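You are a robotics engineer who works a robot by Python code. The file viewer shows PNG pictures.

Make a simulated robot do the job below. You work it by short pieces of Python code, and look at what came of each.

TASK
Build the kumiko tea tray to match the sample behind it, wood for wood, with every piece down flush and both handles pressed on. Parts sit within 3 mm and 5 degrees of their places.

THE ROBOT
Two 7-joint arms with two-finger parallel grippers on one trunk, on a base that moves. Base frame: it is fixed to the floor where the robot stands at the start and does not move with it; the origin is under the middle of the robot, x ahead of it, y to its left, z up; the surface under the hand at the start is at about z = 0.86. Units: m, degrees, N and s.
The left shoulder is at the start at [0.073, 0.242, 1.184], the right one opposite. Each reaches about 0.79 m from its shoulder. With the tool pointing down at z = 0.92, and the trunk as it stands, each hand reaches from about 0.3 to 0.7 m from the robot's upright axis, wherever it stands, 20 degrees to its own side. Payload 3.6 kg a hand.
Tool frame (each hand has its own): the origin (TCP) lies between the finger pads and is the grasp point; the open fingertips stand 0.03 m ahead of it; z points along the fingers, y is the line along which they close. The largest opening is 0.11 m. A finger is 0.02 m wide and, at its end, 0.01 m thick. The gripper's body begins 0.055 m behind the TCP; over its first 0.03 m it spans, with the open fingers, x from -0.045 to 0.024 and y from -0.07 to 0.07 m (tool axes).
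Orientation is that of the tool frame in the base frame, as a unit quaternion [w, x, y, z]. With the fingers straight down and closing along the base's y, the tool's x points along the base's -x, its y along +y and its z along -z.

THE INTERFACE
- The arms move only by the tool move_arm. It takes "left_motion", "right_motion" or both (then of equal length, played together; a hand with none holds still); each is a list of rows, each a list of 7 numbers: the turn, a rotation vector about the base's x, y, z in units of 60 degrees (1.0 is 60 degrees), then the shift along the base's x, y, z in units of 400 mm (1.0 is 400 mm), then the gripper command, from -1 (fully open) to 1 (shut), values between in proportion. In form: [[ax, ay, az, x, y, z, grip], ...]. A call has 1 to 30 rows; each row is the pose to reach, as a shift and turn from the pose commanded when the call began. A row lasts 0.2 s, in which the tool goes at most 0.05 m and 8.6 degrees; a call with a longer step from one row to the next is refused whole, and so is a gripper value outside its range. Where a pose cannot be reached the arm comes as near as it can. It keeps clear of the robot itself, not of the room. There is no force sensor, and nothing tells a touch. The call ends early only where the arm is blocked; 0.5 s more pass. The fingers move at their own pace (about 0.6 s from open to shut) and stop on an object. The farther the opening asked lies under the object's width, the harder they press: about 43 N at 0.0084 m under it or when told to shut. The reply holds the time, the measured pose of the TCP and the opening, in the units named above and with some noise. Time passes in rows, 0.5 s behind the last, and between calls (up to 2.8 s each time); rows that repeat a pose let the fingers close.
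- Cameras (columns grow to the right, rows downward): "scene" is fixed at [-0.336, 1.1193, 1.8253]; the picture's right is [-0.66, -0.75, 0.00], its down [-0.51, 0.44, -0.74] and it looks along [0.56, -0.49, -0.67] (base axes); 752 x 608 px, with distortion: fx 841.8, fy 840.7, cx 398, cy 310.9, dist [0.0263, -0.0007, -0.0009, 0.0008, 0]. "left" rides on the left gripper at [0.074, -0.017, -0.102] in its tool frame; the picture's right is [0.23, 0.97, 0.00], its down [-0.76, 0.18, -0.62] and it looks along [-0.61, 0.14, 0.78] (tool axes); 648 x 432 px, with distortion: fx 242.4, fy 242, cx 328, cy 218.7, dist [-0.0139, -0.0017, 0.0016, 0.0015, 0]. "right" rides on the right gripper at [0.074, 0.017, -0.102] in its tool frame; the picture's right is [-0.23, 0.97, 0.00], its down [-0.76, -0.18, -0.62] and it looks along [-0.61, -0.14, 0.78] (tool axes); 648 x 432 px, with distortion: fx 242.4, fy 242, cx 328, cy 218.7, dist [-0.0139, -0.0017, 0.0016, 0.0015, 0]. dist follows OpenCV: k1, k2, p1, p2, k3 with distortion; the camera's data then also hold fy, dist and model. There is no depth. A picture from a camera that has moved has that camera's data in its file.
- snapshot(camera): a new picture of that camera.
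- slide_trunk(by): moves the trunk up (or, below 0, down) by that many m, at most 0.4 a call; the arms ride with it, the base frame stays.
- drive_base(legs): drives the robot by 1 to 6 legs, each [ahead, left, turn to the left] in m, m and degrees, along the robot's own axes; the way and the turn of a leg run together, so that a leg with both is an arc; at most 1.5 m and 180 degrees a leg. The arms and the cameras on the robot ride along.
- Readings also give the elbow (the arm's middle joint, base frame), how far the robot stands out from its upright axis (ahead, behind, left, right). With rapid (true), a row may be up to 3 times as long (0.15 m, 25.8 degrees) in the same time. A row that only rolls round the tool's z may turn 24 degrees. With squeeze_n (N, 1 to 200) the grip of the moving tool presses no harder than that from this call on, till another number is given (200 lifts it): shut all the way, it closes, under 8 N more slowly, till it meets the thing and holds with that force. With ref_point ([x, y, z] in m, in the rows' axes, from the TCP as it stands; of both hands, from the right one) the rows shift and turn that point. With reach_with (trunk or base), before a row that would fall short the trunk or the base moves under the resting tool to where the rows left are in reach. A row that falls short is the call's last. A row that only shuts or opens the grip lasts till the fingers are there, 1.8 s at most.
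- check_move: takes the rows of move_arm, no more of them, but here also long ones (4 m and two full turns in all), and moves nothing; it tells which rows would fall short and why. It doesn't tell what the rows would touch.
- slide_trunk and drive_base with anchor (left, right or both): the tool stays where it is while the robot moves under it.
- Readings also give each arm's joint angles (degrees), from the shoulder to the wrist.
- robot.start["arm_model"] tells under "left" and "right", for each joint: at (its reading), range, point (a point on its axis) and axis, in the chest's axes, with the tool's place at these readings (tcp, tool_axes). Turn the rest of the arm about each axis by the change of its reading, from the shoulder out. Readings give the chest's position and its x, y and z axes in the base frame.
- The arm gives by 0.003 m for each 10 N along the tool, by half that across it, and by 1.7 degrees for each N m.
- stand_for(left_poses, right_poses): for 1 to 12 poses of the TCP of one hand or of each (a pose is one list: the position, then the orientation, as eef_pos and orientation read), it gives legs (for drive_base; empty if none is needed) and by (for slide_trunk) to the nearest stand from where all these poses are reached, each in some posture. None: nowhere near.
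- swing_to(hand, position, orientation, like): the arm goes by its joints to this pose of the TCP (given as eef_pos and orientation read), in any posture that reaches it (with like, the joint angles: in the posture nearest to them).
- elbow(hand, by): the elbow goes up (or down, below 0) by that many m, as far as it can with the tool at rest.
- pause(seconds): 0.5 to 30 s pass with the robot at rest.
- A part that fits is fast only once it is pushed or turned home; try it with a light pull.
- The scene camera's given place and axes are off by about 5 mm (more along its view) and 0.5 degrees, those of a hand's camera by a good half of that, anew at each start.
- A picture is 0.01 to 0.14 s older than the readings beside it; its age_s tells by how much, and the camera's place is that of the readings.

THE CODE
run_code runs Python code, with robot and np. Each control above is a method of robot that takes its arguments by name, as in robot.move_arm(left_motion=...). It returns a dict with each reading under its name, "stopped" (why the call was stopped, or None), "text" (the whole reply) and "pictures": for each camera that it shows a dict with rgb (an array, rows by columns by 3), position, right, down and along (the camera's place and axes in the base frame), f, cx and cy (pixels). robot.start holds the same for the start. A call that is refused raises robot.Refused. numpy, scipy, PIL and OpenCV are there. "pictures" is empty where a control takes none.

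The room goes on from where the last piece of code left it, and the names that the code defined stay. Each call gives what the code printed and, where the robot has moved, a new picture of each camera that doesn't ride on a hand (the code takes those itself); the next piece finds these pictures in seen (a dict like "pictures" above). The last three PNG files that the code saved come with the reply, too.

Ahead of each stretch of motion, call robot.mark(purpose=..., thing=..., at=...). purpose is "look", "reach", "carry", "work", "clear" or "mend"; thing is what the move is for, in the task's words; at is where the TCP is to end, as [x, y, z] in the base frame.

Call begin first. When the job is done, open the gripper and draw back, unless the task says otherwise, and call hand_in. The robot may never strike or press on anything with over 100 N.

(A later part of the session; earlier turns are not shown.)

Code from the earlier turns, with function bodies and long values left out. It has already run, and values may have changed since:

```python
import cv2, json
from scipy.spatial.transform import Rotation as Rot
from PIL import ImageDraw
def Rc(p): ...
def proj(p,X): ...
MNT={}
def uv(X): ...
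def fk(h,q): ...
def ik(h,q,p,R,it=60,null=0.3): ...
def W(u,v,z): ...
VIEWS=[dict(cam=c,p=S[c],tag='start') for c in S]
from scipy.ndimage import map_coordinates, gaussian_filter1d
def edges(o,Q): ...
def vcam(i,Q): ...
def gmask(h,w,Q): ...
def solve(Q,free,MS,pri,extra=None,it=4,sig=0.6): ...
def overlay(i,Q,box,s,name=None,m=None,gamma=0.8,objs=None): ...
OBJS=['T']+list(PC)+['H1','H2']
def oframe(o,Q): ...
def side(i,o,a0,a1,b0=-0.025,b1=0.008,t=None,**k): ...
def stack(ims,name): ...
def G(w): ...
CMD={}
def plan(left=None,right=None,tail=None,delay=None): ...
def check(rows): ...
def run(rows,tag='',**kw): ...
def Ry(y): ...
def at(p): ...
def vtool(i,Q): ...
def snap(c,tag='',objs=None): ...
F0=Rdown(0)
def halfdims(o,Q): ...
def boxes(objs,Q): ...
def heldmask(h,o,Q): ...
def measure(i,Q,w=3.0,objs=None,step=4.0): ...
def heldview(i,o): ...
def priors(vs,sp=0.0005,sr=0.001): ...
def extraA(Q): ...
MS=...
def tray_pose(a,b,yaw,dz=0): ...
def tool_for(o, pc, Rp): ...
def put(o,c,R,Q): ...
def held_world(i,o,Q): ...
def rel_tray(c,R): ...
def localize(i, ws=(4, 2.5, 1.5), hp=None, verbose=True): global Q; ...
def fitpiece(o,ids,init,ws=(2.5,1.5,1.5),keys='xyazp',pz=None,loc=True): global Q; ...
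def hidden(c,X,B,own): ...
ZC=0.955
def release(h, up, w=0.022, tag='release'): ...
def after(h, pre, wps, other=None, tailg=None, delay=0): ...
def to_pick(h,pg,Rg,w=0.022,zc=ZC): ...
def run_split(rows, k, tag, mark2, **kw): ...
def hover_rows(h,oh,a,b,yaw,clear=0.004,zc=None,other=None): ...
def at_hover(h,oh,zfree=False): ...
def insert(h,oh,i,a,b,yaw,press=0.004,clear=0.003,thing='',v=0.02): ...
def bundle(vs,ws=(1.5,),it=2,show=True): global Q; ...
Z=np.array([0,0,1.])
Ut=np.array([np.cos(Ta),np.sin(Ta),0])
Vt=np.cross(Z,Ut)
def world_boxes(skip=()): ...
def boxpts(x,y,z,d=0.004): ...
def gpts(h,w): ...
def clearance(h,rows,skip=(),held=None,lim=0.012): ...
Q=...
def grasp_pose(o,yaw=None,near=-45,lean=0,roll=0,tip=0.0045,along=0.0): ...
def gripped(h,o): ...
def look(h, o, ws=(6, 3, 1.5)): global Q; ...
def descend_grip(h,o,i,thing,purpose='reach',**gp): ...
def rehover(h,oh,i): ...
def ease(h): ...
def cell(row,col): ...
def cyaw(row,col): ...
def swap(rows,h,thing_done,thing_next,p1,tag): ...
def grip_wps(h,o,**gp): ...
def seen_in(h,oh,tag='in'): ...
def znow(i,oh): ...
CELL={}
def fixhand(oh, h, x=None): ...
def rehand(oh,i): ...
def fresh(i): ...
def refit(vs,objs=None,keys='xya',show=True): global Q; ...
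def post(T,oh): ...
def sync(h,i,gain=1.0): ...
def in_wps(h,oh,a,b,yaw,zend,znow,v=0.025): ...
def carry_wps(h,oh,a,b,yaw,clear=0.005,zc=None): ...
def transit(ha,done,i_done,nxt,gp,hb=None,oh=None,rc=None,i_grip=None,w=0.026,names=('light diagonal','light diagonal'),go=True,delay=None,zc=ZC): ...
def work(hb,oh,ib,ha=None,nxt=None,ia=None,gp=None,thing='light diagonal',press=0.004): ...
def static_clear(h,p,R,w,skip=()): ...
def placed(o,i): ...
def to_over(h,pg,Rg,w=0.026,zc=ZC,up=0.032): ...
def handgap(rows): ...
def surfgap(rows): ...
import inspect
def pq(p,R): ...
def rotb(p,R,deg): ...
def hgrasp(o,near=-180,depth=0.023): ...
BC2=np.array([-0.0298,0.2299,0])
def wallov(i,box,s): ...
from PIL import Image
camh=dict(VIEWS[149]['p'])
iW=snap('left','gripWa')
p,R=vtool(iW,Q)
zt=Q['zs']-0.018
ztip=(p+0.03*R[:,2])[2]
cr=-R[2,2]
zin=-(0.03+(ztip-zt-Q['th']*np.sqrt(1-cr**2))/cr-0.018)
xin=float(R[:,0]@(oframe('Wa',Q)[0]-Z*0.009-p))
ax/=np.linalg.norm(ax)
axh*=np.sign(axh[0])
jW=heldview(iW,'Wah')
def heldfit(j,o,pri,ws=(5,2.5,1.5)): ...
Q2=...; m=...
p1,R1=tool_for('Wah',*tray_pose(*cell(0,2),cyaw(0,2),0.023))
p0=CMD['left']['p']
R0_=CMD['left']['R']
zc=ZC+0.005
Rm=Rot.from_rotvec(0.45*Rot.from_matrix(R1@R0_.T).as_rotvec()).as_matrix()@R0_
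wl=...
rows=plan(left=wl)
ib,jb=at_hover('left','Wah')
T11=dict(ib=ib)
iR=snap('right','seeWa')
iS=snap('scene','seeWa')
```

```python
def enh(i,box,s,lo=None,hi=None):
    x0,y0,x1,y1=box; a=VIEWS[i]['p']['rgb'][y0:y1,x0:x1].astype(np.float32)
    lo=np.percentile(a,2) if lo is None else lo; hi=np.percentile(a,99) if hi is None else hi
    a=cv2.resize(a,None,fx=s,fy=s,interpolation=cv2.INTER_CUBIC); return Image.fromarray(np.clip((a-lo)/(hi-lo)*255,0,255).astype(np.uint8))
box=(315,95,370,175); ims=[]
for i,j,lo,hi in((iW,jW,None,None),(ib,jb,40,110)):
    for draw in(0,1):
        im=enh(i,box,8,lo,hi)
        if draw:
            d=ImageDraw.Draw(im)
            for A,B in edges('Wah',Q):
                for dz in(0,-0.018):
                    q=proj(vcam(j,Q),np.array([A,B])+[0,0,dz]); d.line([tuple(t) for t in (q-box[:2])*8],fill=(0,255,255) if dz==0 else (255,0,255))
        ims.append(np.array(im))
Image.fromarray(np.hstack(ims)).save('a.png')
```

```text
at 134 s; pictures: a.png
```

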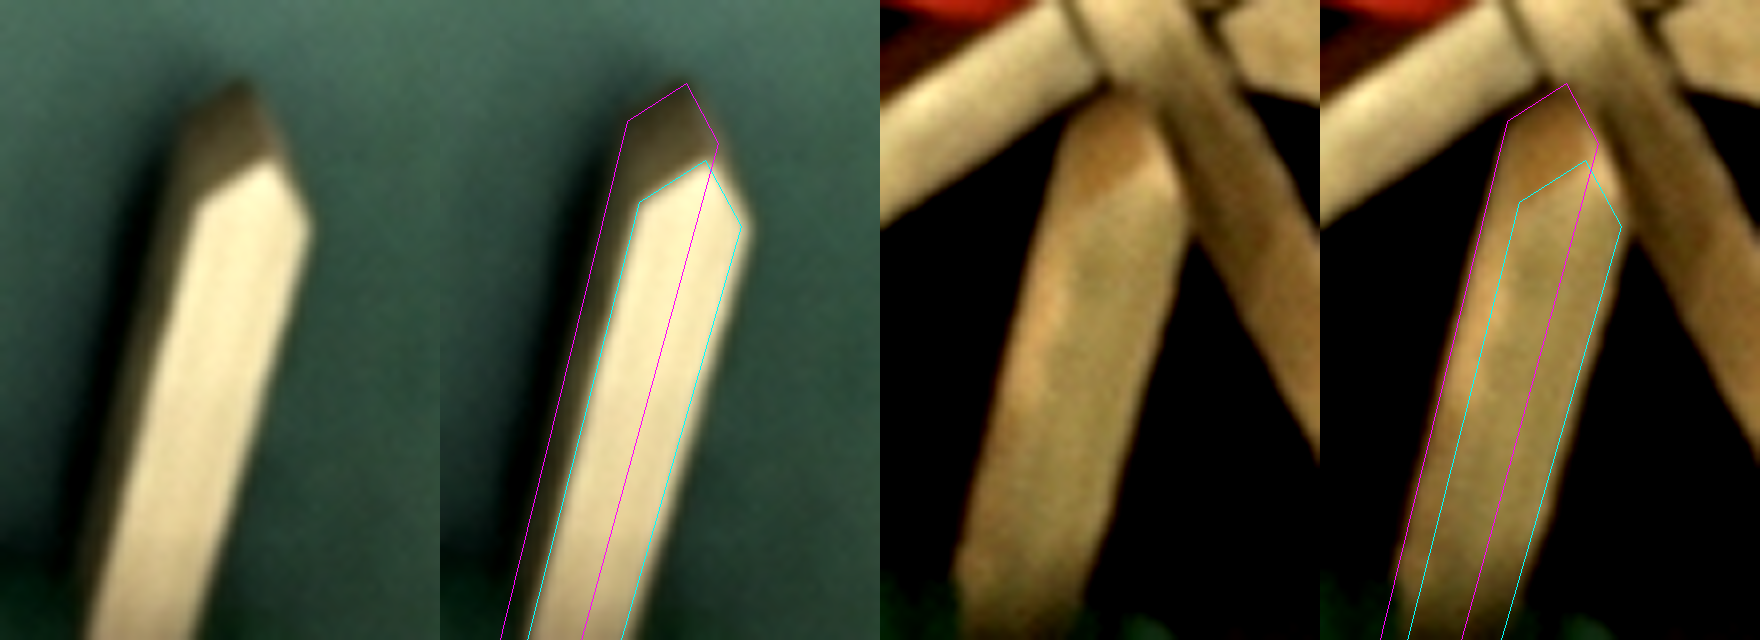

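```python
vs=[143,146,151,158]
pri={f'v{i}.{j}':(0,0.001 if j<3 else 0.0012) for i in vs for j in range(6)}
for o in('H1','H2'): pri.update({f'{o}.x':(Q[o+'.x'],0.002),f'{o}.y':(Q[o+'.y'],0.002),f'{o}.a':(Q[o+'.a'],0.02)})
for k in('zh','Lh','Hw'): pri[k]=(Q[k],0.001)
Q0=dict(Q)
for w in(2.5,1.5):
    M={i:measure(i,Q,w) for i in vs}; Q,sd,r0=solve(Q,list(pri),M,pri,it=3)
print({k:(round(float(Q[k])*1000,2),round(float(Q[k]-Q0[k])*1000,2),round(float(sd[k])*1000,2)) for k in pri if k[0]!='v'})
# holes seen from several views
def holefit(i,a,b):
    cam=vcam(i,Q); c,R=oframe('T',Q); C=c+R[:,0]*a+R[:,1]*b; th=np.linspace(0,2*np.pi,48,endpoint=False); rr=np.linspace(0.0025,0.0065,41)
    X=C+rr[None,:,None]*(np.cos(th)[:,None,None]*R[:,0]+np.sin(th)[:,None,None]*R[:,1]); P=proj(cam,X.reshape(-1,3)).reshape(48,41,2).astype(np.float32)
    if P.min()<3 or P[...,0].max()>644 or P[...,1].max()>225: return None
    I=cv2.remap(VIEWS[i]['p']['rgb'][...,0].astype(np.float32),P[...,0]-OFF,P[...,1]-OFF,cv2.INTER_CUBIC); g=gaussian_filter1d(I,2.5,axis=1,order=1)
    k=g.argmax(1); r=rr[k]; ok=(g.max(1)>0.8)&(k>2)&(k<38)
    if ok.sum()<40: return None
    A=np.c_[np.cos(th),np.sin(th),np.ones(48)][ok]; x=np.linalg.lstsq(A,r[ok],rcond=None)[0]; res=np.std(r[ok]-A@x)
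    return np.round([(a+x[0])*1000,(b+x[1])*1000,x[2]*1000,res*1000],2)
OFF=0.0
for a in(1,-1):
  for b in(1,-1):
    out=[]
    for i,v in enumerate(VIEWS):
        if v['cam']!='scene' and 'pseudo' not in v and f'v{i}.0' in Q and i>100 and np.linalg.norm(vcam(i,Q)['position']-tray_pose(a*.04,b*.158,0)[0])<0.21:
            x=holefit(i,a*0.04,b*0.158)
            if x is not None and x[3]<0.2: out.append(np.r_[i,x])
    out=np.array(out); print(a,b,len(out),np.median(out[:,1:],0) if len(out) else None,out[:,1:3].std(0) if len(out) else None)
```

```text
{'H1.x': (332.12, -0.03, 0.15), 'H1.y': (97.19, -0.36, 0.06), 'H1.a': (187.52, 2.23, 1.14), 'H2.x': (341.78, -0.05, 0.15), 'H2.y': (46.11, -0.39, 0.11), 'H2.a': (186.87, 1.42, 1.22), 'zh': (909.83, -0.15, 0.19), 'Lh': (49.56, -0.16, 0.11), 'Hw': (6.63, -0.02, 0.02)}
1 1 6 [ 39.9   157.905   4.28    0.06 ] [0.0622 0.0316]
1 -1 4 [  40.07  -157.965    4.29     0.05 ] [0.0766 0.0286]
-1 1 2 [-39.99 157.97   4.22   0.09] [0.03 0.01]
-1 -1 2 [ -39.815 -158.015    4.21     0.105] [0.145 0.005]
at 134 s; pictures: none, as the robot has not moved
```

```python
Q['hu']=0.040; Q['hr']=0.0043
zn=znow(ib,'Wah'); sync('left',ib,0.85); w={}
w['left'],pb=in_wps('left','Wah',*cell(0,2),cyaw(0,2),-0.004,zn); w['left'][0]['v']=0.006
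sync('right',158,0.7); ph,Rh_=hgrasp('H1'); p0=CMD['right']['p']
w['right']=[dict(p=np.r_[ph[:2],p0[2]-0.015],R=Rh_,v=0.06,r=0.004),dict(p=ph,v=0.07)]
rows=plan(**w); v_=rows['right']; k=int(np.argmax(np.all(np.abs(v_[:,:6]-v_[-1,:6])<1e-9,axis=1)))+2
if k>=len(v_): rows={h:np.vstack([x,x[-1]]) for h,x in rows.items()}; k=len(v_)
rows['right'][k:,6]=1.0; r=check(rows); clearance('right',rows,('H1',),lim=0.03); handgap(rows)
print(np.round(rows['left'][:,3:6]*400,2)); assert 'every row is in reach' in r['text']
robot.mark(purpose='work',thing='light diagonal',at=at(pb)); r=run(rows,'insertWah')
i,j=seen_in('left','Wah'); iL=i
iH=snap('right','gripH1'); localize(iH)
stack([overlay(i,Q,(100,20,560,260),2.3,None),enh(i,(260,85,400,145),7),overlay(iH,Q,(100,20,560,260),2.3,None)],'a.png'); print(iL,iH)
```

```text
sync left [-0.53  0.99 -2.33] [ 0.07 -0.13 -0.36] 0.85
sync right [ 2.48 -2.27  0.31] [ 0.08 -0.26 -0.33] 0.7
check: 6 rows; every row is in reach
clear right {'H2': 15.0, 'table': 26.7}
hand gap 0.241 surfaces 0.124
[[  0.4   -0.73  -0.54]
 [  0.45  -0.81  -3.19]
 [  0.45  -0.81  -7.65]
 [  0.45  -0.81 -13.52]
 [  0.45  -0.81 -19.39]
 [  0.45  -0.81 -25.02]]
insertWah left t 136.3 uvz [0.485  0.1823] 0.9062 err mm [0.3 0.5 4.2] deg [-0.39 -0.21  0.22] w 0.0058 q [  83.   25.  -88.  105.  110. -108.   85.]
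insertWah right t 136.3 uvz [ 0.346  -0.0173] 0.9169 err mm [ 1.2 -2.6  0.1] deg [ 0.14 -0.22 -0.08] w 0.0133 q [  90.   46.  -98.  132. -135.  101.   49.]
loc {160: (1000, 0.18), 161: (22, 0.12)} dv [ 0.2  0.5  0.  -0.3 -1.1  1. ] sd [0.06 0.08 0.04 0.67 0.3  0.21] {'Wah.x': 1.19, 'Wah.y': 0.04, 'Wah.a': -0.04}
piece rel tray (array([ 72.43, -36.17,  -0.13]), array([-44.95,  -0.4 ,  -0.28]))
loc {162: (914, 0.14)} dv [-1.  -1.3  0.3 -0.6 -0.7  0.4] sd [0.08 0.08 0.07 0.47 0.39 0.29] {}
160 162
at 136 s; pictures: scene, a.png
```

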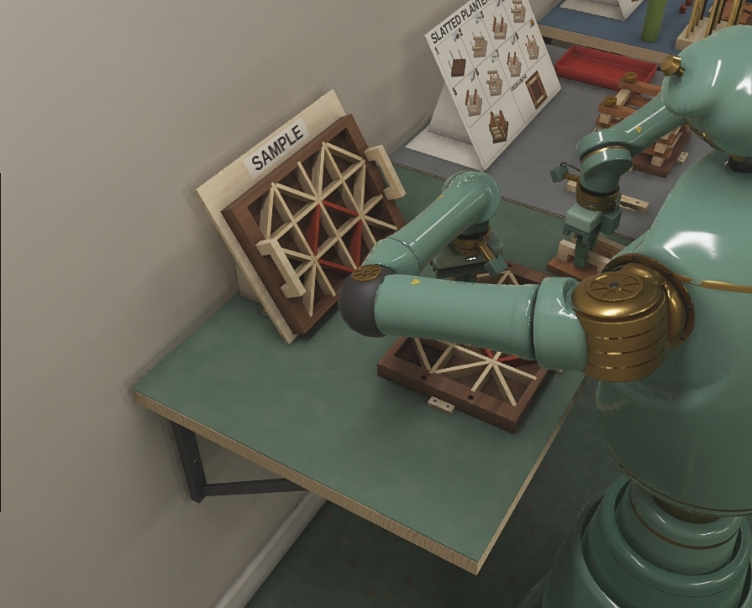

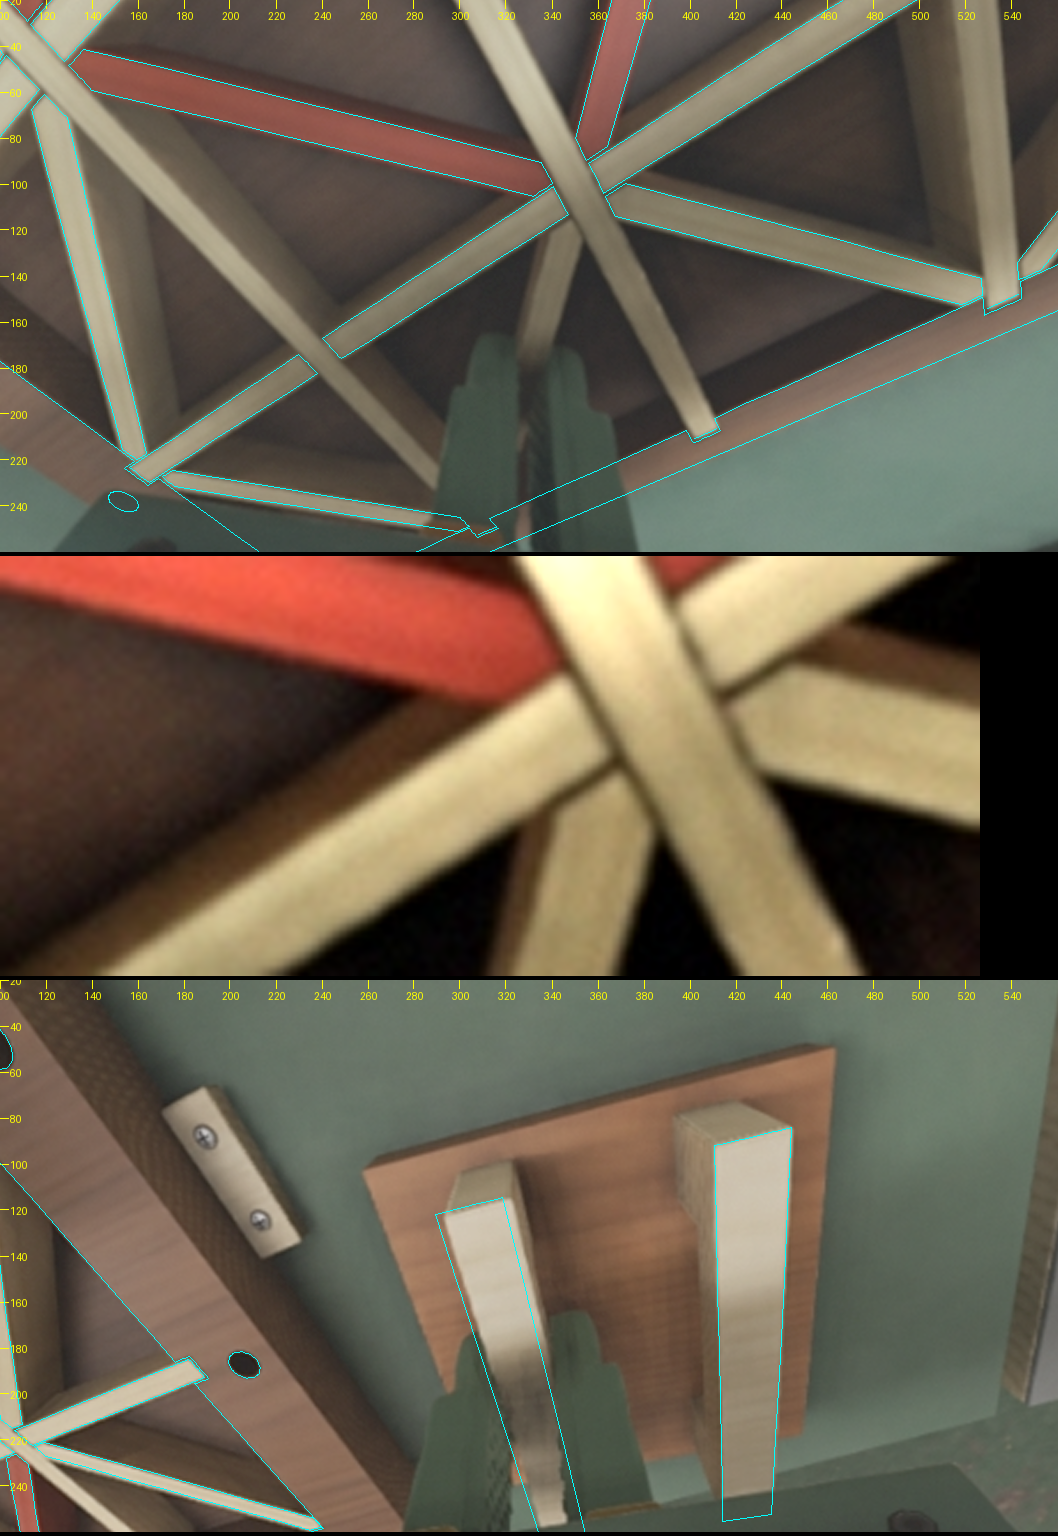

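```python
r=robot.snapshot(camera='right'); print({k:r[k] for k in r if k.startswith('right_') or k=='clock'})
p,R=vtool(iH,Q); print('tool',uv(p),p[2],'H1',uv(oframe('H1',Q)[0]),'cmd',uv(CMD['right']['p']))
def hgripped(o,i):
    oh=o+'h'
    if o in OBJS: OBJS.remove(o)
    VIEWS[i]['objs']=[k for k in VIEWS[i]['objs'] if k!=o]
    p,R=vtool(i,Q); c,Rp=oframe(o,Q); c=F0@R.T@(c-p); Rh=F0@R.T@Rp
    if Rh[0,0]<0: Rh=Rh@np.diag([-1,-1,1])
    put(oh,c,Rh,Q); print('as it stood',np.round(c*1000,2),'yaw',np.degrees(Q[oh+'.a']),'pitch',np.degrees(Q[oh+'.p']))
    Q[oh+'.y']=0.; Q[oh+'.a']=0.; return heldview(i,oh)
jH=hgripped('H1',iH)
Q2,m=heldfit(jH,'H1h',{'H1h.x':(Q['H1h.x'],0.003),'H1h.y':(0,0.001),'H1h.a':(0,0.01)})
overlay(jH,Q2,(260,80,400,260),6,'a.png',m)
```

```text
{}
tool [ 0.3475 -0.016 ] 0.9156074060519659 H1 [ 0.3457 -0.0144] cmd [ 0.3457 -0.0144]
as it stood [ 2.01 -1.31 -5.77] yaw 0.07038835220996197 pitch -0.1778777443794981
H1h 163 {'H1h.x': 2.66, 'H1h.y': 0.09, 'H1h.a': 1.43} {'H1h.x': 0.12, 'H1h.y': 0.15, 'H1h.a': 3.9} 27 0.11
at 136 s; pictures: a.png
```

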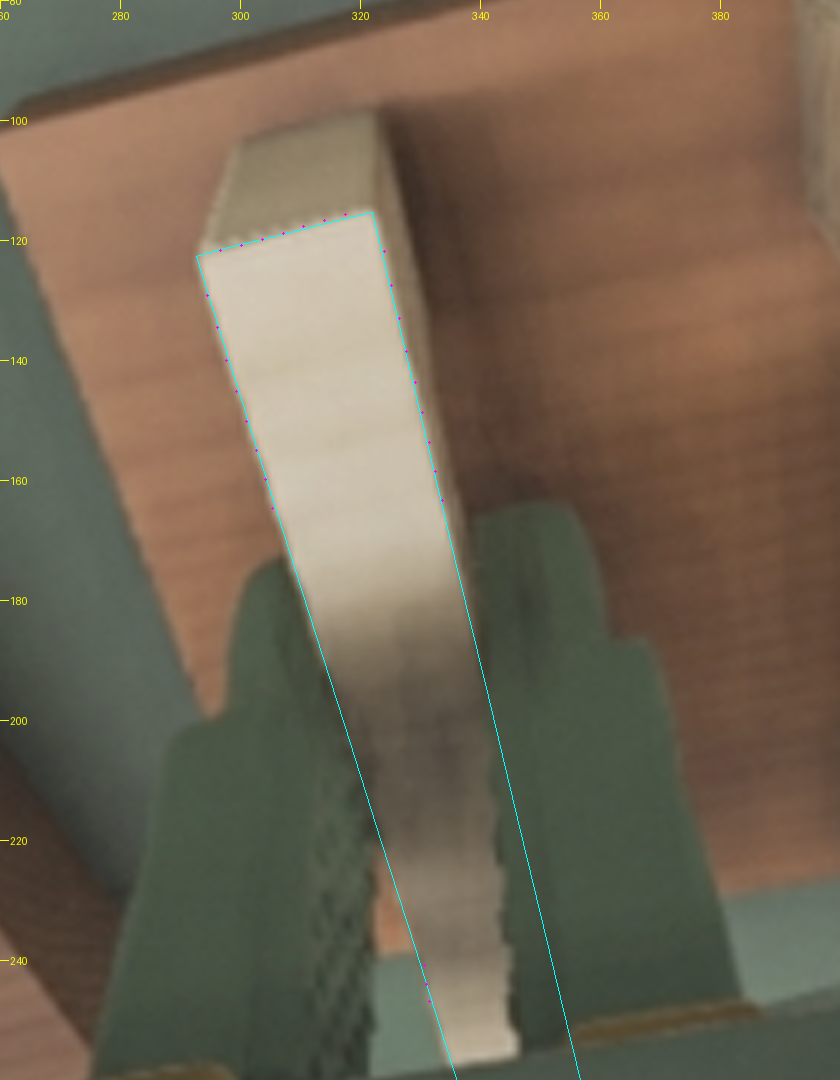

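```python
localize(iH,ws=(2.5,1.5),hp={'H1h.x':(0.0026,0.003),'H1h.y':(0,0.0003),'H1h.a':(0,0.005)})
p,R=vtool(iH,Q); print('tool',uv(p),p[2],'zin',Q['zh']-p[2])
gm=gmask('left',0.03,Q); out=[]
tg=np.array([tray_pose(a,0.158,0,z)[0] for a in(-0.052,0.052) for z in(0,0.03)])
for u in np.arange(0.44,0.60,0.02):
  for v in np.arange(0.50,0.60,0.02):
    for z in(0.93,0.955,0.98):
      for yaw in range(-180,1,15):
        R=Ry(yaw); p=W(u,v,z); c=dict(camh); c['position']=p+R@MNT['left']['position']; c['right'],c['down'],c['along']=Rc(MNT['left'])@R.T
        P=proj(c,tg)
        if P.min()<12 or P[:,0].max()>636 or P[:,1].max()>420 or gm[P[:,1].astype(int),P[:,0].astype(int)].any(): continue
        out.append((round(float(np.linalg.norm(P[0]-P[1])),1),round(float(np.linalg.norm(P[0]-P[2])),1),round(u,2),round(v,2),z,yaw,P[[0,2]].round().tolist()))
out.sort(reverse=True); print(len(out)); 
for o in out[:12]: print(o)
for o in [o for o in out if o[5]>=-60][:8]: print(o)
```

```text
loc {162: (909, 0.14), 163: (27, 0.12)} dv [-1.  -1.3  0.3 -0.5 -0.7  0.4] sd [0.08 0.08 0.07 0.47 0.39 0.29] {'H1h.x': 2.66, 'H1h.y': 0.06, 'H1h.a': 0.61}
tool [ 0.3475 -0.016 ] 0.9156060514884284 zin -0.005771251207553063
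29
(50.0, 173.7, np.float64(0.44), np.float64(0.52), 0.955, -15, [[72.0, 37.0], [155.0, 190.0]])
(45.0, 168.7, np.float64(0.46), np.float64(0.5), 0.955, -30, [[86.0, 68.0], [190.0, 201.0]])
(44.7, 171.3, np.float64(0.44), np.float64(0.5), 0.955, -15, [[105.0, 34.0], [178.0, 189.0]])
(42.8, 167.0, np.float64(0.48), np.float64(0.52), 0.98, -30, [[68.0, 41.0], [170.0, 173.0]])
(42.2, 157.0, np.float64(0.44), np.float64(0.54), 0.98, -15, [[75.0, 37.0], [149.0, 176.0]])
(41.0, 146.7, np.float64(0.46), np.float64(0.56), 0.98, -30, [[52.0, 92.0], [150.0, 201.0]])
(40.6, 169.3, np.float64(0.48), np.float64(0.5), 0.98, -30, [[91.0, 29.0], [189.0, 167.0]])
(40.1, 148.5, np.float64(0.5), np.float64(0.54), 0.98, -45, [[51.0, 106.0], [166.0, 200.0]])
(39.8, 153.2, np.float64(0.5), np.float64(0.52), 0.98, -45, [[64.0, 91.0], [179.0, 191.0]])
(39.3, 148.1, np.float64(0.46), np.float64(0.54), 0.98, -30, [[72.0, 83.0], [167.0, 196.0]])
(39.2, 158.2, np.float64(0.5), np.float64(0.5), 0.98, -45, [[77.0, 74.0], [193.0, 181.0]])
(38.3, 155.2, np.float64(0.44), np.float64(0.52), 0.98, -15, [[103.0, 35.0], [170.0, 175.0]])
(50.0, 173.7, np.float64(0.44), np.float64(0.52), 0.955, -15, [[72.0, 37.0], [155.0, 190.0]])
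(45.0, 168.7, np.float64(0.46), np.float64(0.5), 0.955, -30, [[86.0, 68.0], [190.0, 201.0]])
(44.7, 171.3, np.float64(0.44), np.float64(0.5), 0.955, -15, [[105.0, 34.0], [178.0, 189.0]])
(42.8, 167.0, np.float64(0.48), np.float64(0.52), 0.98, -30, [[68.0, 41.0], [170.0, 173.0]])
(42.2, 157.0, np.float64(0.44), np.float64(0.54), 0.98, -15, [[75.0, 37.0], [149.0, 176.0]])
(41.0, 146.7, np.float64(0.46), np.float64(0.56), 0.98, -30, [[52.0, 92.0], [150.0, 201.0]])
(40.6, 169.3, np.float64(0.48), np.float64(0.5), 0.98, -30, [[91.0, 29.0], [189.0, 167.0]])
(40.1, 148.5, np.float64(0.5), np.float64(0.54), 0.98, -45, [[51.0, 106.0], [166.0, 200.0]])
at 136 s; pictures: none, as the robot has not moved
```

```python
placed('Wa',iL); fixhand('H1h','right',0.00268); Q['H1h.z']=-0.0060; Q['H1h.p']=np.radians(-0.15)
svC={h:dict(CMD[h]) for h in CMD}
sync('right',iH,0.5)
def hpose(oh,b,gap,a=0.0): return tool_for(oh,*tray_pose(a,b,-180,0.036+gap))
p1,R1=hpose('H1h',0.158,0.019); p0=CMD['right']['p']; zc=0.968
wr=[dict(p=p0+[0,0,0.02],v=0.06,r=0.002),dict(p=np.r_[p0[:2],zc],r=0.025,v=0.15),dict(p=np.r_[p1[:2],zc],R=R1,r=0.018),dict(p=p1+[0,0,0.012],v=0.06,r=0.002),dict(p=p1,v=0.03)]
pl0=CMD['left']['p']; PARK=W(0.47,0.555,0.98)
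wl=[dict(p=np.r_[pl0[:2],0.97],v=0.16,r=0.035),dict(p=PARK,R=Ry(-30),g=G(0.03))]
rowsC=after('left',release('left',max(0.0,min(0.005,vtool(iL,Q)[0][2]-pl0[2]))),wl,other={'right':wr})
r=check(rowsC); clearance('left',rowsC,('Wap',)); clearance('right',rowsC,held='H1h',lim=0.03); handgap(rowsC)
print(np.round(rowsC['right'][:8,3:6]*400,1))
```

```text
sync right [ 2.19 -0.92 -1.23] [ 0.04 -0.18 -0.07] 0.5
check: 17 rows; right hand would fall short: row 14, 15, 16, 17 (row 14: joint 2 at its end (1 is at the shoulder); short by 0.027 m and 1.0 degrees; no clear posture reaches the last pose from here; it does with the base 0.071 m ahead and 0.071 to the left; with reach_with the robot looks for a place from which the rows are in reach)
clear left {'table': 11.8, 'floor': 4.0, 'rim': 11.3, 'L1p': 10.2, 'C2p': 11.3, 'C3p': 10.2}
clear right {'table': 14.0, 'H2': 26.9, 'rim': 19.0, 'L1p': 20.7, 'L2p': 20.7, 'Wbp': 22.4, 'Wdp': 22.2}
hand gap 0.189 surfaces 0.07
[[  0.    0.    0. ]
 [  0.    0.    0. ]
 [  0.    0.   10. ]
 [  0.    0.   22.5]
 [ -0.8   5.5  47.3]
 [ -6.2  40.8  51.8]
 [-13.   85.3  51.8]
 [-19.8 130.2  51.8]]
at 136 s; pictures: scene
```

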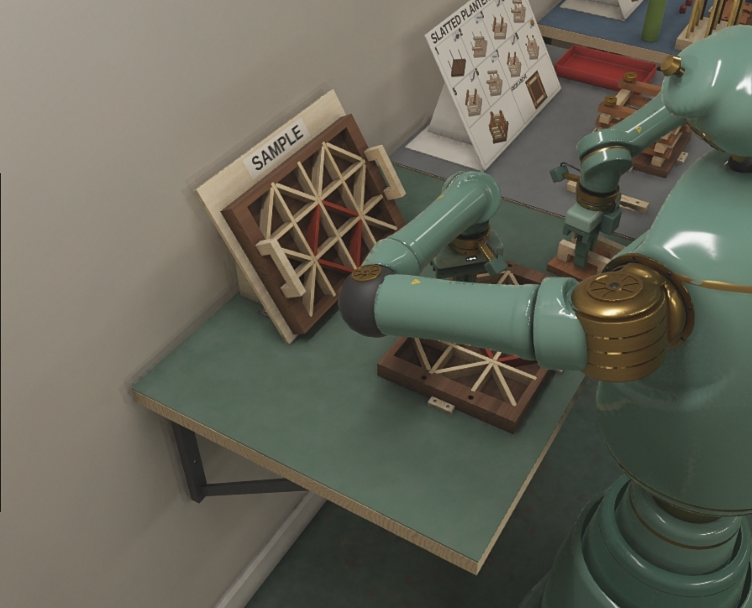

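```python
for h in svC: CMD[h]=dict(svC[h])
# what turn back would bring the left holes into reach (nothing moves)
pL,RL=hpose('H1h',0.158,-0.012)
for th in(6,9,12,14.6):
    M_=Rot.from_euler('z',-th,degrees=True).as_matrix(); ok=[]
    for dz in(0,0.05):
        p=BC2+M_@(pL+Z*dz-BC2); R=M_@RL; c=CMD['right']
        t=robot.check_move(right_motion=[np.r_[Rot.from_matrix(R@c['R'].T).as_rotvec(degrees=True)/60*f,((p-c['p'])*f+Z*0.05*(f<1))/0.4,1].tolist() for f in(0,0.5,1)])['text']; ok.append(t[:110])
    print(th,ok)
sync('right',iH,0.5)
p1,R1=hpose('H1h',-0.158,0.019); p0=CMD['right']['p']; zc=0.960
wr=[dict(p=p0+[0,0,0.018],v=0.06,r=0.002),dict(p=np.r_[p0[:2],zc],r=0.02,v=0.12),dict(p=np.r_[p1[:2],zc],R=R1,r=0.012,v=0.15),dict(p=p1,v=0.04)]
pl0=CMD['left']['p']; PARK1=W(0.47,0.245,0.98)
wl=[dict(p=np.r_[pl0[:2],0.97],v=0.16,r=0.035),dict(p=PARK1,R=Ry(-30),g=G(0.03))]
rowsC=after('left',release('left',max(0.0,min(0.005,vtool(iL,Q)[0][2]-pl0[2]))),wl,other={'right':wr})
r=check(rowsC); clearance('left',rowsC,('Wap',)); clearance('right',rowsC,held='H1h',lim=0.03); handgap(rowsC)
print(np.round(rowsC['right'][:,3:6]*400,1))
```

```text
6 ['right hand would fall short: row 2, 3 (row 2: the arm would meet the other arm; short by 0.007 m and 0.0 degre', 'right hand would fall short: row 3 (row 3: the arm would meet the other arm; short by 0.185 m and 1.0 degrees;']
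9 ['right hand would fall short: row 3 (row 3: the arm would meet the other arm; short by 0.175 m and 0.0 degrees;', 'right hand would fall short: row 3 (row 3: the arm would meet the other arm; short by 0.166 m and 0.0 degrees;']
12 ['right hand would fall short: row 3 (row 3: the arm would meet the other arm; short by 0.156 m and 1.0 degrees;', 'right hand would fall short: row 3 (row 3: the arm would meet the other arm; short by 0.147 m and 1.0 degrees;']
14.6 ['right hand would fall short: row 3 (row 3: the arm would meet the other arm; short by 0.139 m and 2.0 degrees;', 'right hand would fall short: row 3 (row 3: the arm would meet the other arm; short by 0.129 m and 2.0 degrees;']
sync right [ 2.19 -0.92 -1.23] [ 0.04 -0.18 -0.07] 0.5
check: 10 rows; every row is in reach
clear left {'table': 11.8, 'floor': 4.0, 'rim': 11.3, 'L1p': 10.2, 'C2p': 11.3, 'C3p': 10.2}
clear right {'table': 14.0, 'H2': 26.9, 'rim': 19.0, 'L1p': 20.7, 'L2p': 20.7, 'Wgp': 22.6, 'Whp': 22.2}
hand gap 0.196 surfaces 0.075
[[ 0.   0.   0. ]
 [ 0.   0.   0. ]
 [ 0.   0.   9. ]
 [ 0.   0.  20.6]
 [ 1.8  4.  40.1]
 [12.1 26.8 43.8]
 [23.1 51.  43.8]
 [34.  75.2 43.8]
 [41.6 91.9 38.4]
 [42.  92.7 30.8]]
at 136 s; pictures: scene
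```

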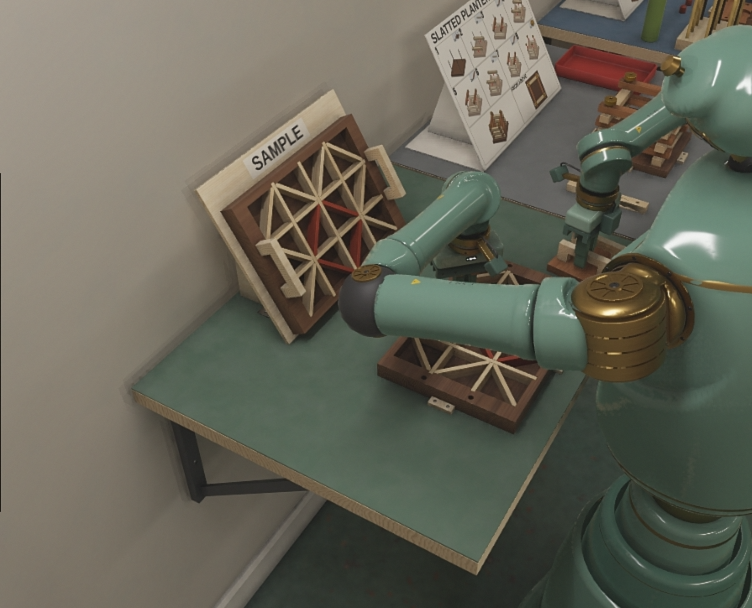

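```python
def rowto(h,p,R,g=1): c=CMD[h]; return np.r_[Rot.from_matrix(R@c['R'].T).as_rotvec(degrees=True)/60,(p-c['p'])/0.4,g].tolist()
for th in(4,7,10,14.6):
    M_=Rot.from_euler('z',-th,degrees=True).as_matrix(); T_=lambda p: BC2+M_@(p-BC2)
    Lr=[rowto('left',PARK1,Ry(-30))]+[rowto('left',T_(PARK),M_@Ry(-30))]*4
    Rr=[rowto('right',CMD['right']['p']+Z*0.05,CMD['right']['R'])]*2+[rowto('right',T_(pL+Z*dz),M_@RL) for dz in(0.055,0.02,-0.005)]
    print(th,robot.check_move(left_motion=Lr,right_motion=Rr)['text'][:200])
print([ (j['range']) for j in robot.start['arm_model']['right']['joints']] if 'joints' in robot.start['arm_model']['right'] else robot.start['arm_model']['right'].keys())
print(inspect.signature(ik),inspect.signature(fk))
```

```text
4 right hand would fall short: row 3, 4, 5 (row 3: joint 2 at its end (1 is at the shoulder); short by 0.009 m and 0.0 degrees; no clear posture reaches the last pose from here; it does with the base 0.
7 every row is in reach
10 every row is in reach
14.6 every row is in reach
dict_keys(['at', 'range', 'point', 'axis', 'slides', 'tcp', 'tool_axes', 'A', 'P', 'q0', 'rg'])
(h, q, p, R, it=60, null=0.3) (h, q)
at 136 s; pictures: scene
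```

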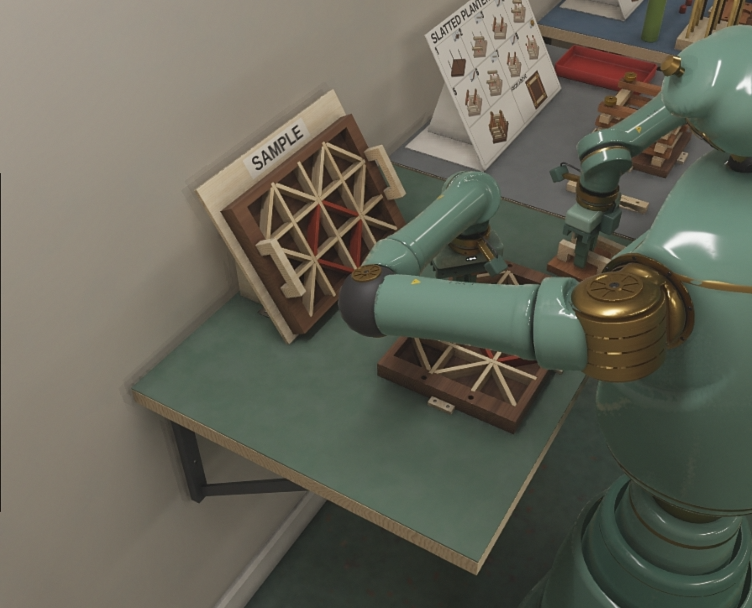

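```python
r=swap(rowsC,'left','light diagonal','handle',p1,'carryH1')
ih,jh=at_hover('right','H1h')
il=snap('left','seeH1'); localize(il)
put('Hx',*held_world(ih,'H1h',Q),Q)
print(ih,il,proj(vcam(il,Q),np.array([oframe('Hx',Q)[0]])))
stack([overlay(ih,Q,(100,20,560,270),2.6,None,objs=VIEWS[ih]['objs']+['Hx']),overlay(il,Q,(0,0,560,280),2.2,None,objs=VIEWS[il]['objs']+['Hx'])],'a.png')
```

```text
carryH1/rel left t 137.9 uvz [0.4848 0.1828] 0.9063 err mm [-0.   0.9  0.5] deg [0.05 0.16 0.22] w 0.0219 q [  84.   24.  -88.  105.  111. -109.   85.]
carryH1 left t 139.9 uvz [0.4693 0.2449] 0.9818 err mm [-0.6 -0.4  1.8] deg [ 0.23 -0.02  0.05] w 0.0297 q [  96.   36.  -89.  119.  124. -110.  103.]
carryH1 right t 139.9 uvz [0.4161 0.0584] 0.9473 err mm [ 0.2 -0.8  0.3] deg [-0.05  0.14 -0.24] w 0.0133 q [  95.   27.  -94.  115. -128.  104.   42.]
loc {164: (1197, 0.13), 165: (31, 0.17)} dv [-0.1 -0.3  0.9 -0.  -2.3 -0.8] sd [0.07 0.1  0.06 0.45 0.32 0.26] {'H1h.x': 2.71, 'H1h.y': -0.09, 'H1h.a': -1.28}
piece rel tray (array([  -0.39, -157.85,   54.13]), array([179.75,  -0.12,  -0.14]))
loc {166: (1329, 0.15)} dv [ 0.5  0.3  0.7  1.2 -0.4 -0. ] sd [0.11 0.13 0.07 0.65 0.4  0.27] {}
164 166 [[ 37.961 177.653]]
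at 140 s; pictures: scene, a.png
```

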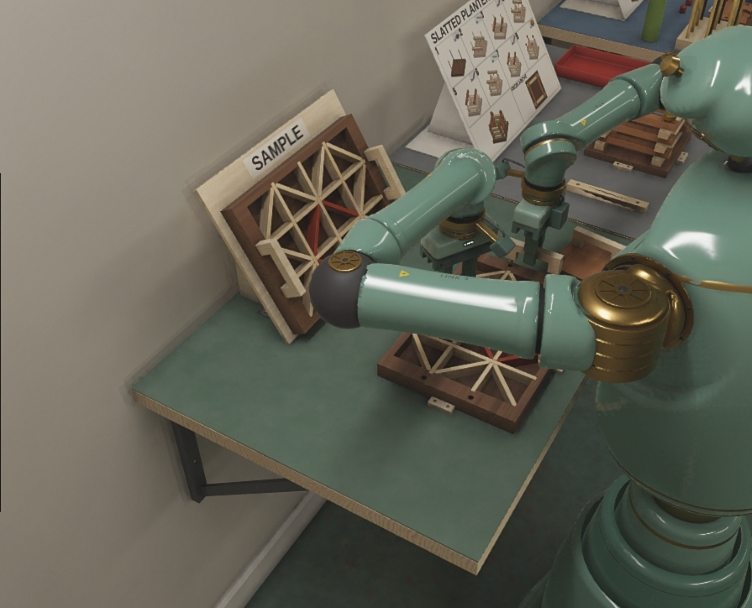

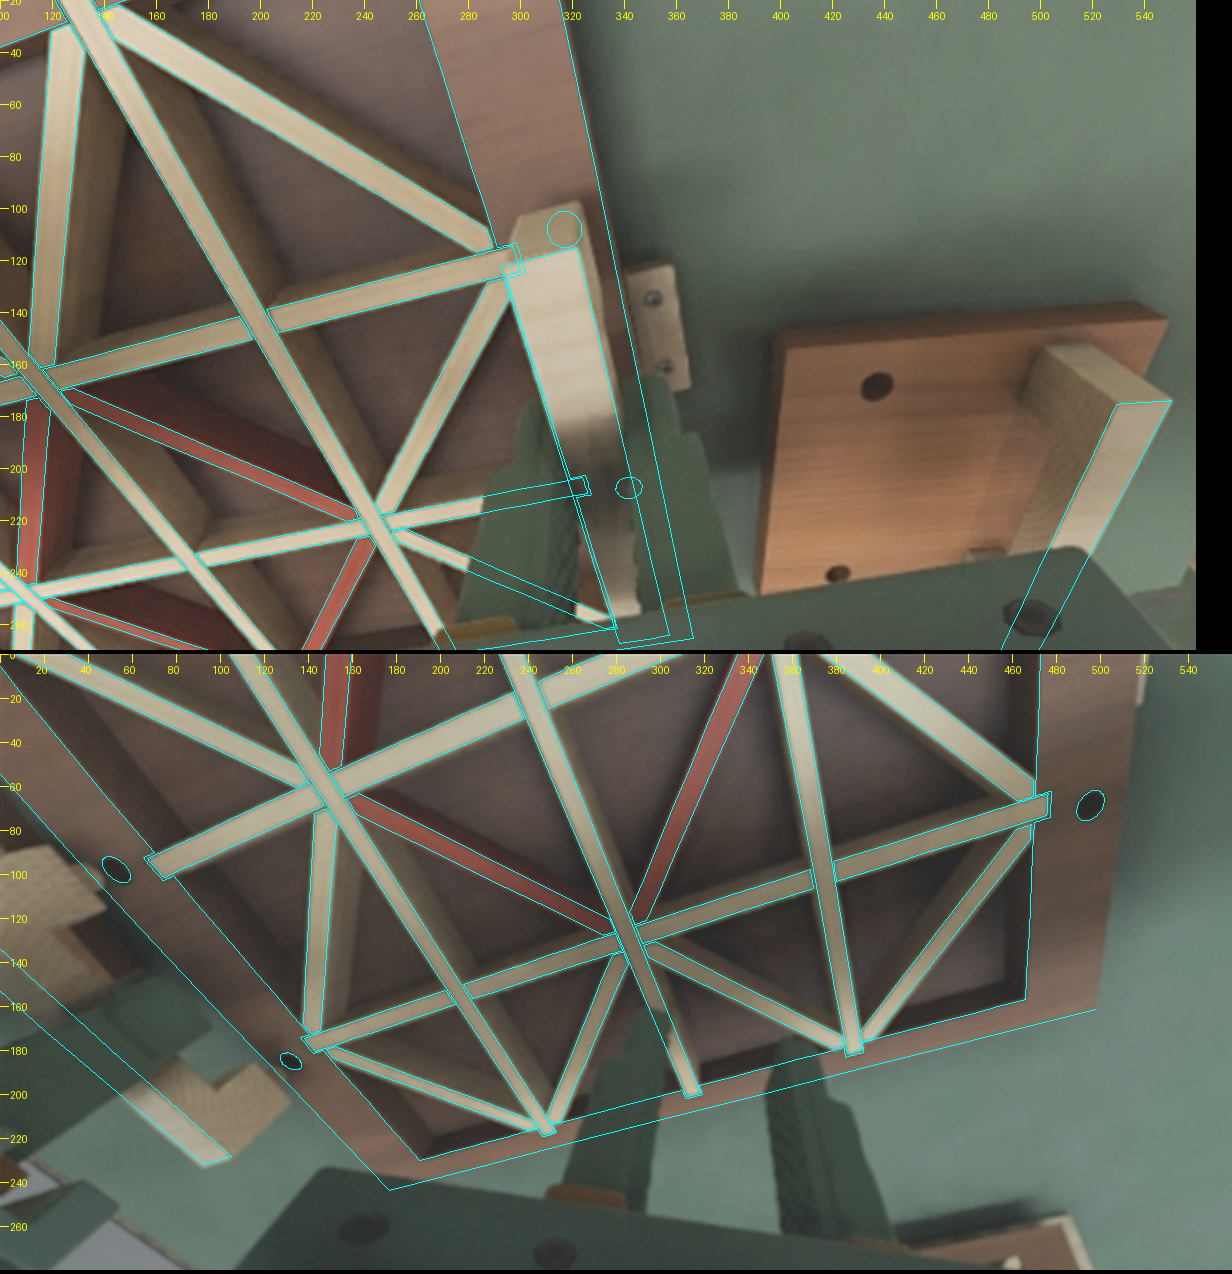

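```python
def hlines(c,R,peg=0.008):
    L,t=Q['Lh'],Q['Hw']; S=[]
    prof=[(-L,0),(L,0),(L,-.036),(L-.02,-.036),(L-.02,-.015),(-L+.02,-.015),(-L+.02,-.036),(-L,-.036),(-L,0)]
    for y in(-t,t):
        S+=[[(a[0],y,a[1]),(b[0],y,b[1])] for a,b in zip(prof[:-1],prof[1:])]
    S+=[[(a[0],-t,a[1]),(a[0],t,a[1])] for a in prof[:-1]]
    S+=[[(s*.04,0,-.036),(s*.04,0,-.036-peg)] for s in(1,-1)]
    return np.array(S)@R.T+c
def hov(i,box,s,c,R,lo=None,hi=None,peg=0.008):
    a=enh(i,box,s,lo,hi); b=a.copy(); d=ImageDraw.Draw(b)
    for e in hlines(c,R,peg): d.line([tuple(t) for t in (proj(vcam(i,Q),e)-box[:2])*s],fill=(0,255,255))
    return Image.fromarray(np.hstack([np.array(a),np.array(b)]))
c,R=held_world(ih,'H1h',Q)
iS=snap('scene','seeH1')
stack([hov(il,(0,70,160,245),5,c,R),hov(iS,(490,225,580,295),9,c,R)],'a.png')
```

```text
at 140 s; pictures: a.png
```

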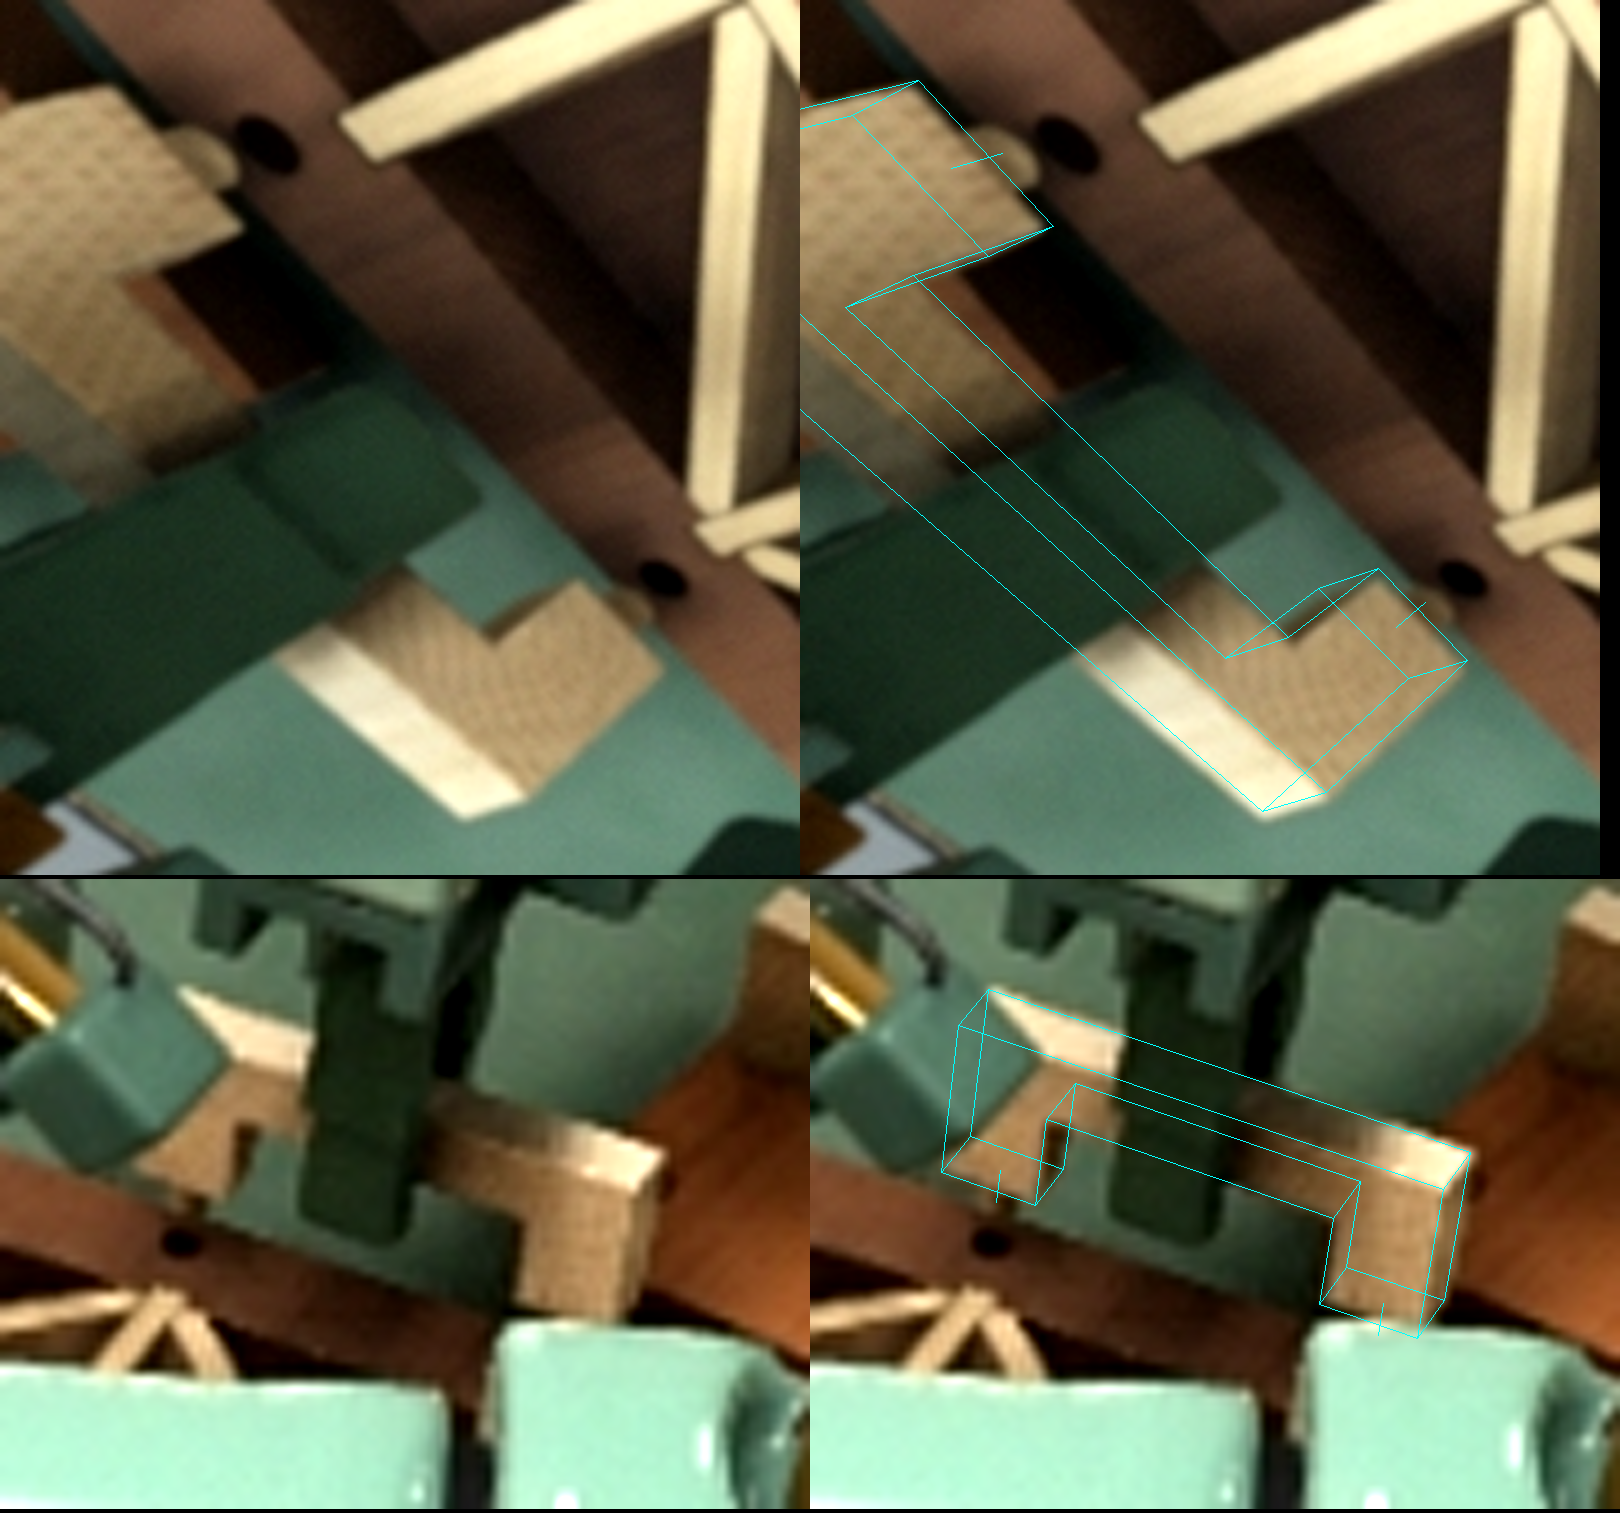

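```python
from scipy.optimize import least_squares
def segs_side(sy,L=0.05,t=0.007,H=0.036,lg=0.02,hb=0.015):
    y=sy*t; S=[]
    for s in(1,-1):
        S+=[[(s*L,y,-H),(s*(L-lg),y,-H)],[(s*L,y,-0.002),(s*L,y,-H)],[(s*(L-lg),y,-hb),(s*0.016,y,-hb)]]
    return np.array(S)
def edgepts(i,S,c,R,w=3.0,thr=3):
    cam=vcam(i,Q); img=VIEWS[i]['p']['rgb'].astype(np.float32); out=[]; ss=np.arange(-w-2,w+2.01,0.25)
    for k,e in enumerate(S):
        for f in np.linspace(0.12,0.88,9):
            X=(e[0]+f*(e[1]-e[0]))@R.T+c; p,p2=proj(cam,np.array([X,X+(e[1]-e[0])@R.T*0.01])); t=(p2-p)/np.linalg.norm(p2-p); n=np.array([-t[1],t[0]])
            if p.min()<6 or p[0]>img.shape[1]-7: continue
            pr=sum(cv2.remap(img,*[(p[j]+ss*n[j]+a*t[j]).astype(np.float32)[None] for j in(0,1)],cv2.INTER_CUBIC)[0] for a in(-1,0,1))/3
            g=np.abs(gaussian_filter1d(pr[:,0],2.0,order=1))*4; g2=np.where(np.abs(ss)<=w,g,0); j=g2.argmax()
            if g[j]>thr and g[j]>=g[j-1] and g[j]>=g[j+1]: out.append((k,f,p+(ss[j]+0.25*0.5*(g[j-1]-g[j+1])/(g[j-1]-2*g[j]+g[j+1]-1e-9))*n,n))
    return out
def hfit(views,c,R,verbose=True,w=3.0):
    # views: list of (view, segments(L,t,H)); unknown: pose and half length, half width, height
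    x=np.zeros(8); 
    def pose(x): return c+x[:3],R@Rot.from_rotvec([0,x[3],x[4]]).as_matrix()
    dims=lambda x: dict(L=0.0496+x[5],t=0.0067+x[6],H=0.036+x[7])
    for w_ in(w,1.8):
        D=[(i,f,edgepts(i,f(**dims(x)),*pose(x),w_)) for i,f in views]
        def res(x):
            cc,RR=pose(x); r=[]
            for i,f,E in D:
                S=f(**dims(x)); X=np.array([S[k,0]+fr*(S[k,1]-S[k,0]) for k,fr,_,_ in E])@RR.T+cc; P=proj(vcam(i,Q),X)
                r+=[(P[m]-e[2])@e[3] for m,e in enumerate(E)]
            return np.r_[np.array(r),x[3]/0.02*0.3,x[5]/0.0003*0.3,x[6]/0.0003*0.3,x[7]/0.001*0.3]
        s=least_squares(res,x,loss='soft_l1',f_scale=0.3,x_scale=0.001); x=s.x
    if verbose: print('handle',rel_tray(*pose(x)),{k:round(v*1000,2) for k,v in dims(x).items()},[len(E) for _,_,E in D],'res',np.median(np.abs(s.fun)).round(2))
    return pose(x),D
def top_cam(L,t,H): return np.array([[(-L,-t,0),(-L,t,0)],[(-L,t,0),(-0.024,t,0)],[(-L,-t,0),(-0.024,-t,0)],[(-L,-t,-H),(-L,t,-H)]])
def side_l(L,t,H):
    return np.concatenate([segs_side(-1,L,t,H)[[0,1,2,3,5]],np.array([[(-L,t,0),(-0.02,t,0)],[(-L,t,0),(-L,-t,0)],[(-L,-t,-0.002),(-L,-t,-H)]])])
print('axes',np.round(np.c_[Ut,Vt,Z].T@R,2))
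(ch,Rh2),D=hfit([(ih,top_cam),(il,side_l)],c,R)
ims=[]
for (i,f,E),box,s in zip(D,[(270,85,370,200),(0,70,160,245)],[7,5]):
    im=enh(i,box,s); d=ImageDraw.Draw(im)
    for e in hlines(ch,Rh2,0.01): d.line([tuple(t) for t in (proj(vcam(i,Q),e)-box[:2]+0.5)*s],fill=(0,255,255))
    for e in E: x,y=(e[2]-box[:2]+0.5)*s; d.ellipse([x-2,y-2,x+2,y+2],fill=(255,0,255))
    ims.append(im)
side(ims,'a.png')
```

```text
axes [[-1. -0.  0.]
 [ 0. -1. -0.]
 [ 0. -0.  1.]]
handle (array([  -0.3 , -157.94,   54.94]), array([179.68,  -0.03,  -0.14])) {'L': np.float64(49.86), 't': np.float64(6.73), 'H': np.float64(35.4)} [34, 66] res 0.13
Traceback (most recent call last):
  File "code105", line 44, in <module>
    side(ims,'a.png')
    ~~~~^^^^^^^^^^^^^
TypeError: side() missing 2 required positional arguments: 'a0' and 'a1'
at 140 s; pictures: none, as the robot has not moved
```

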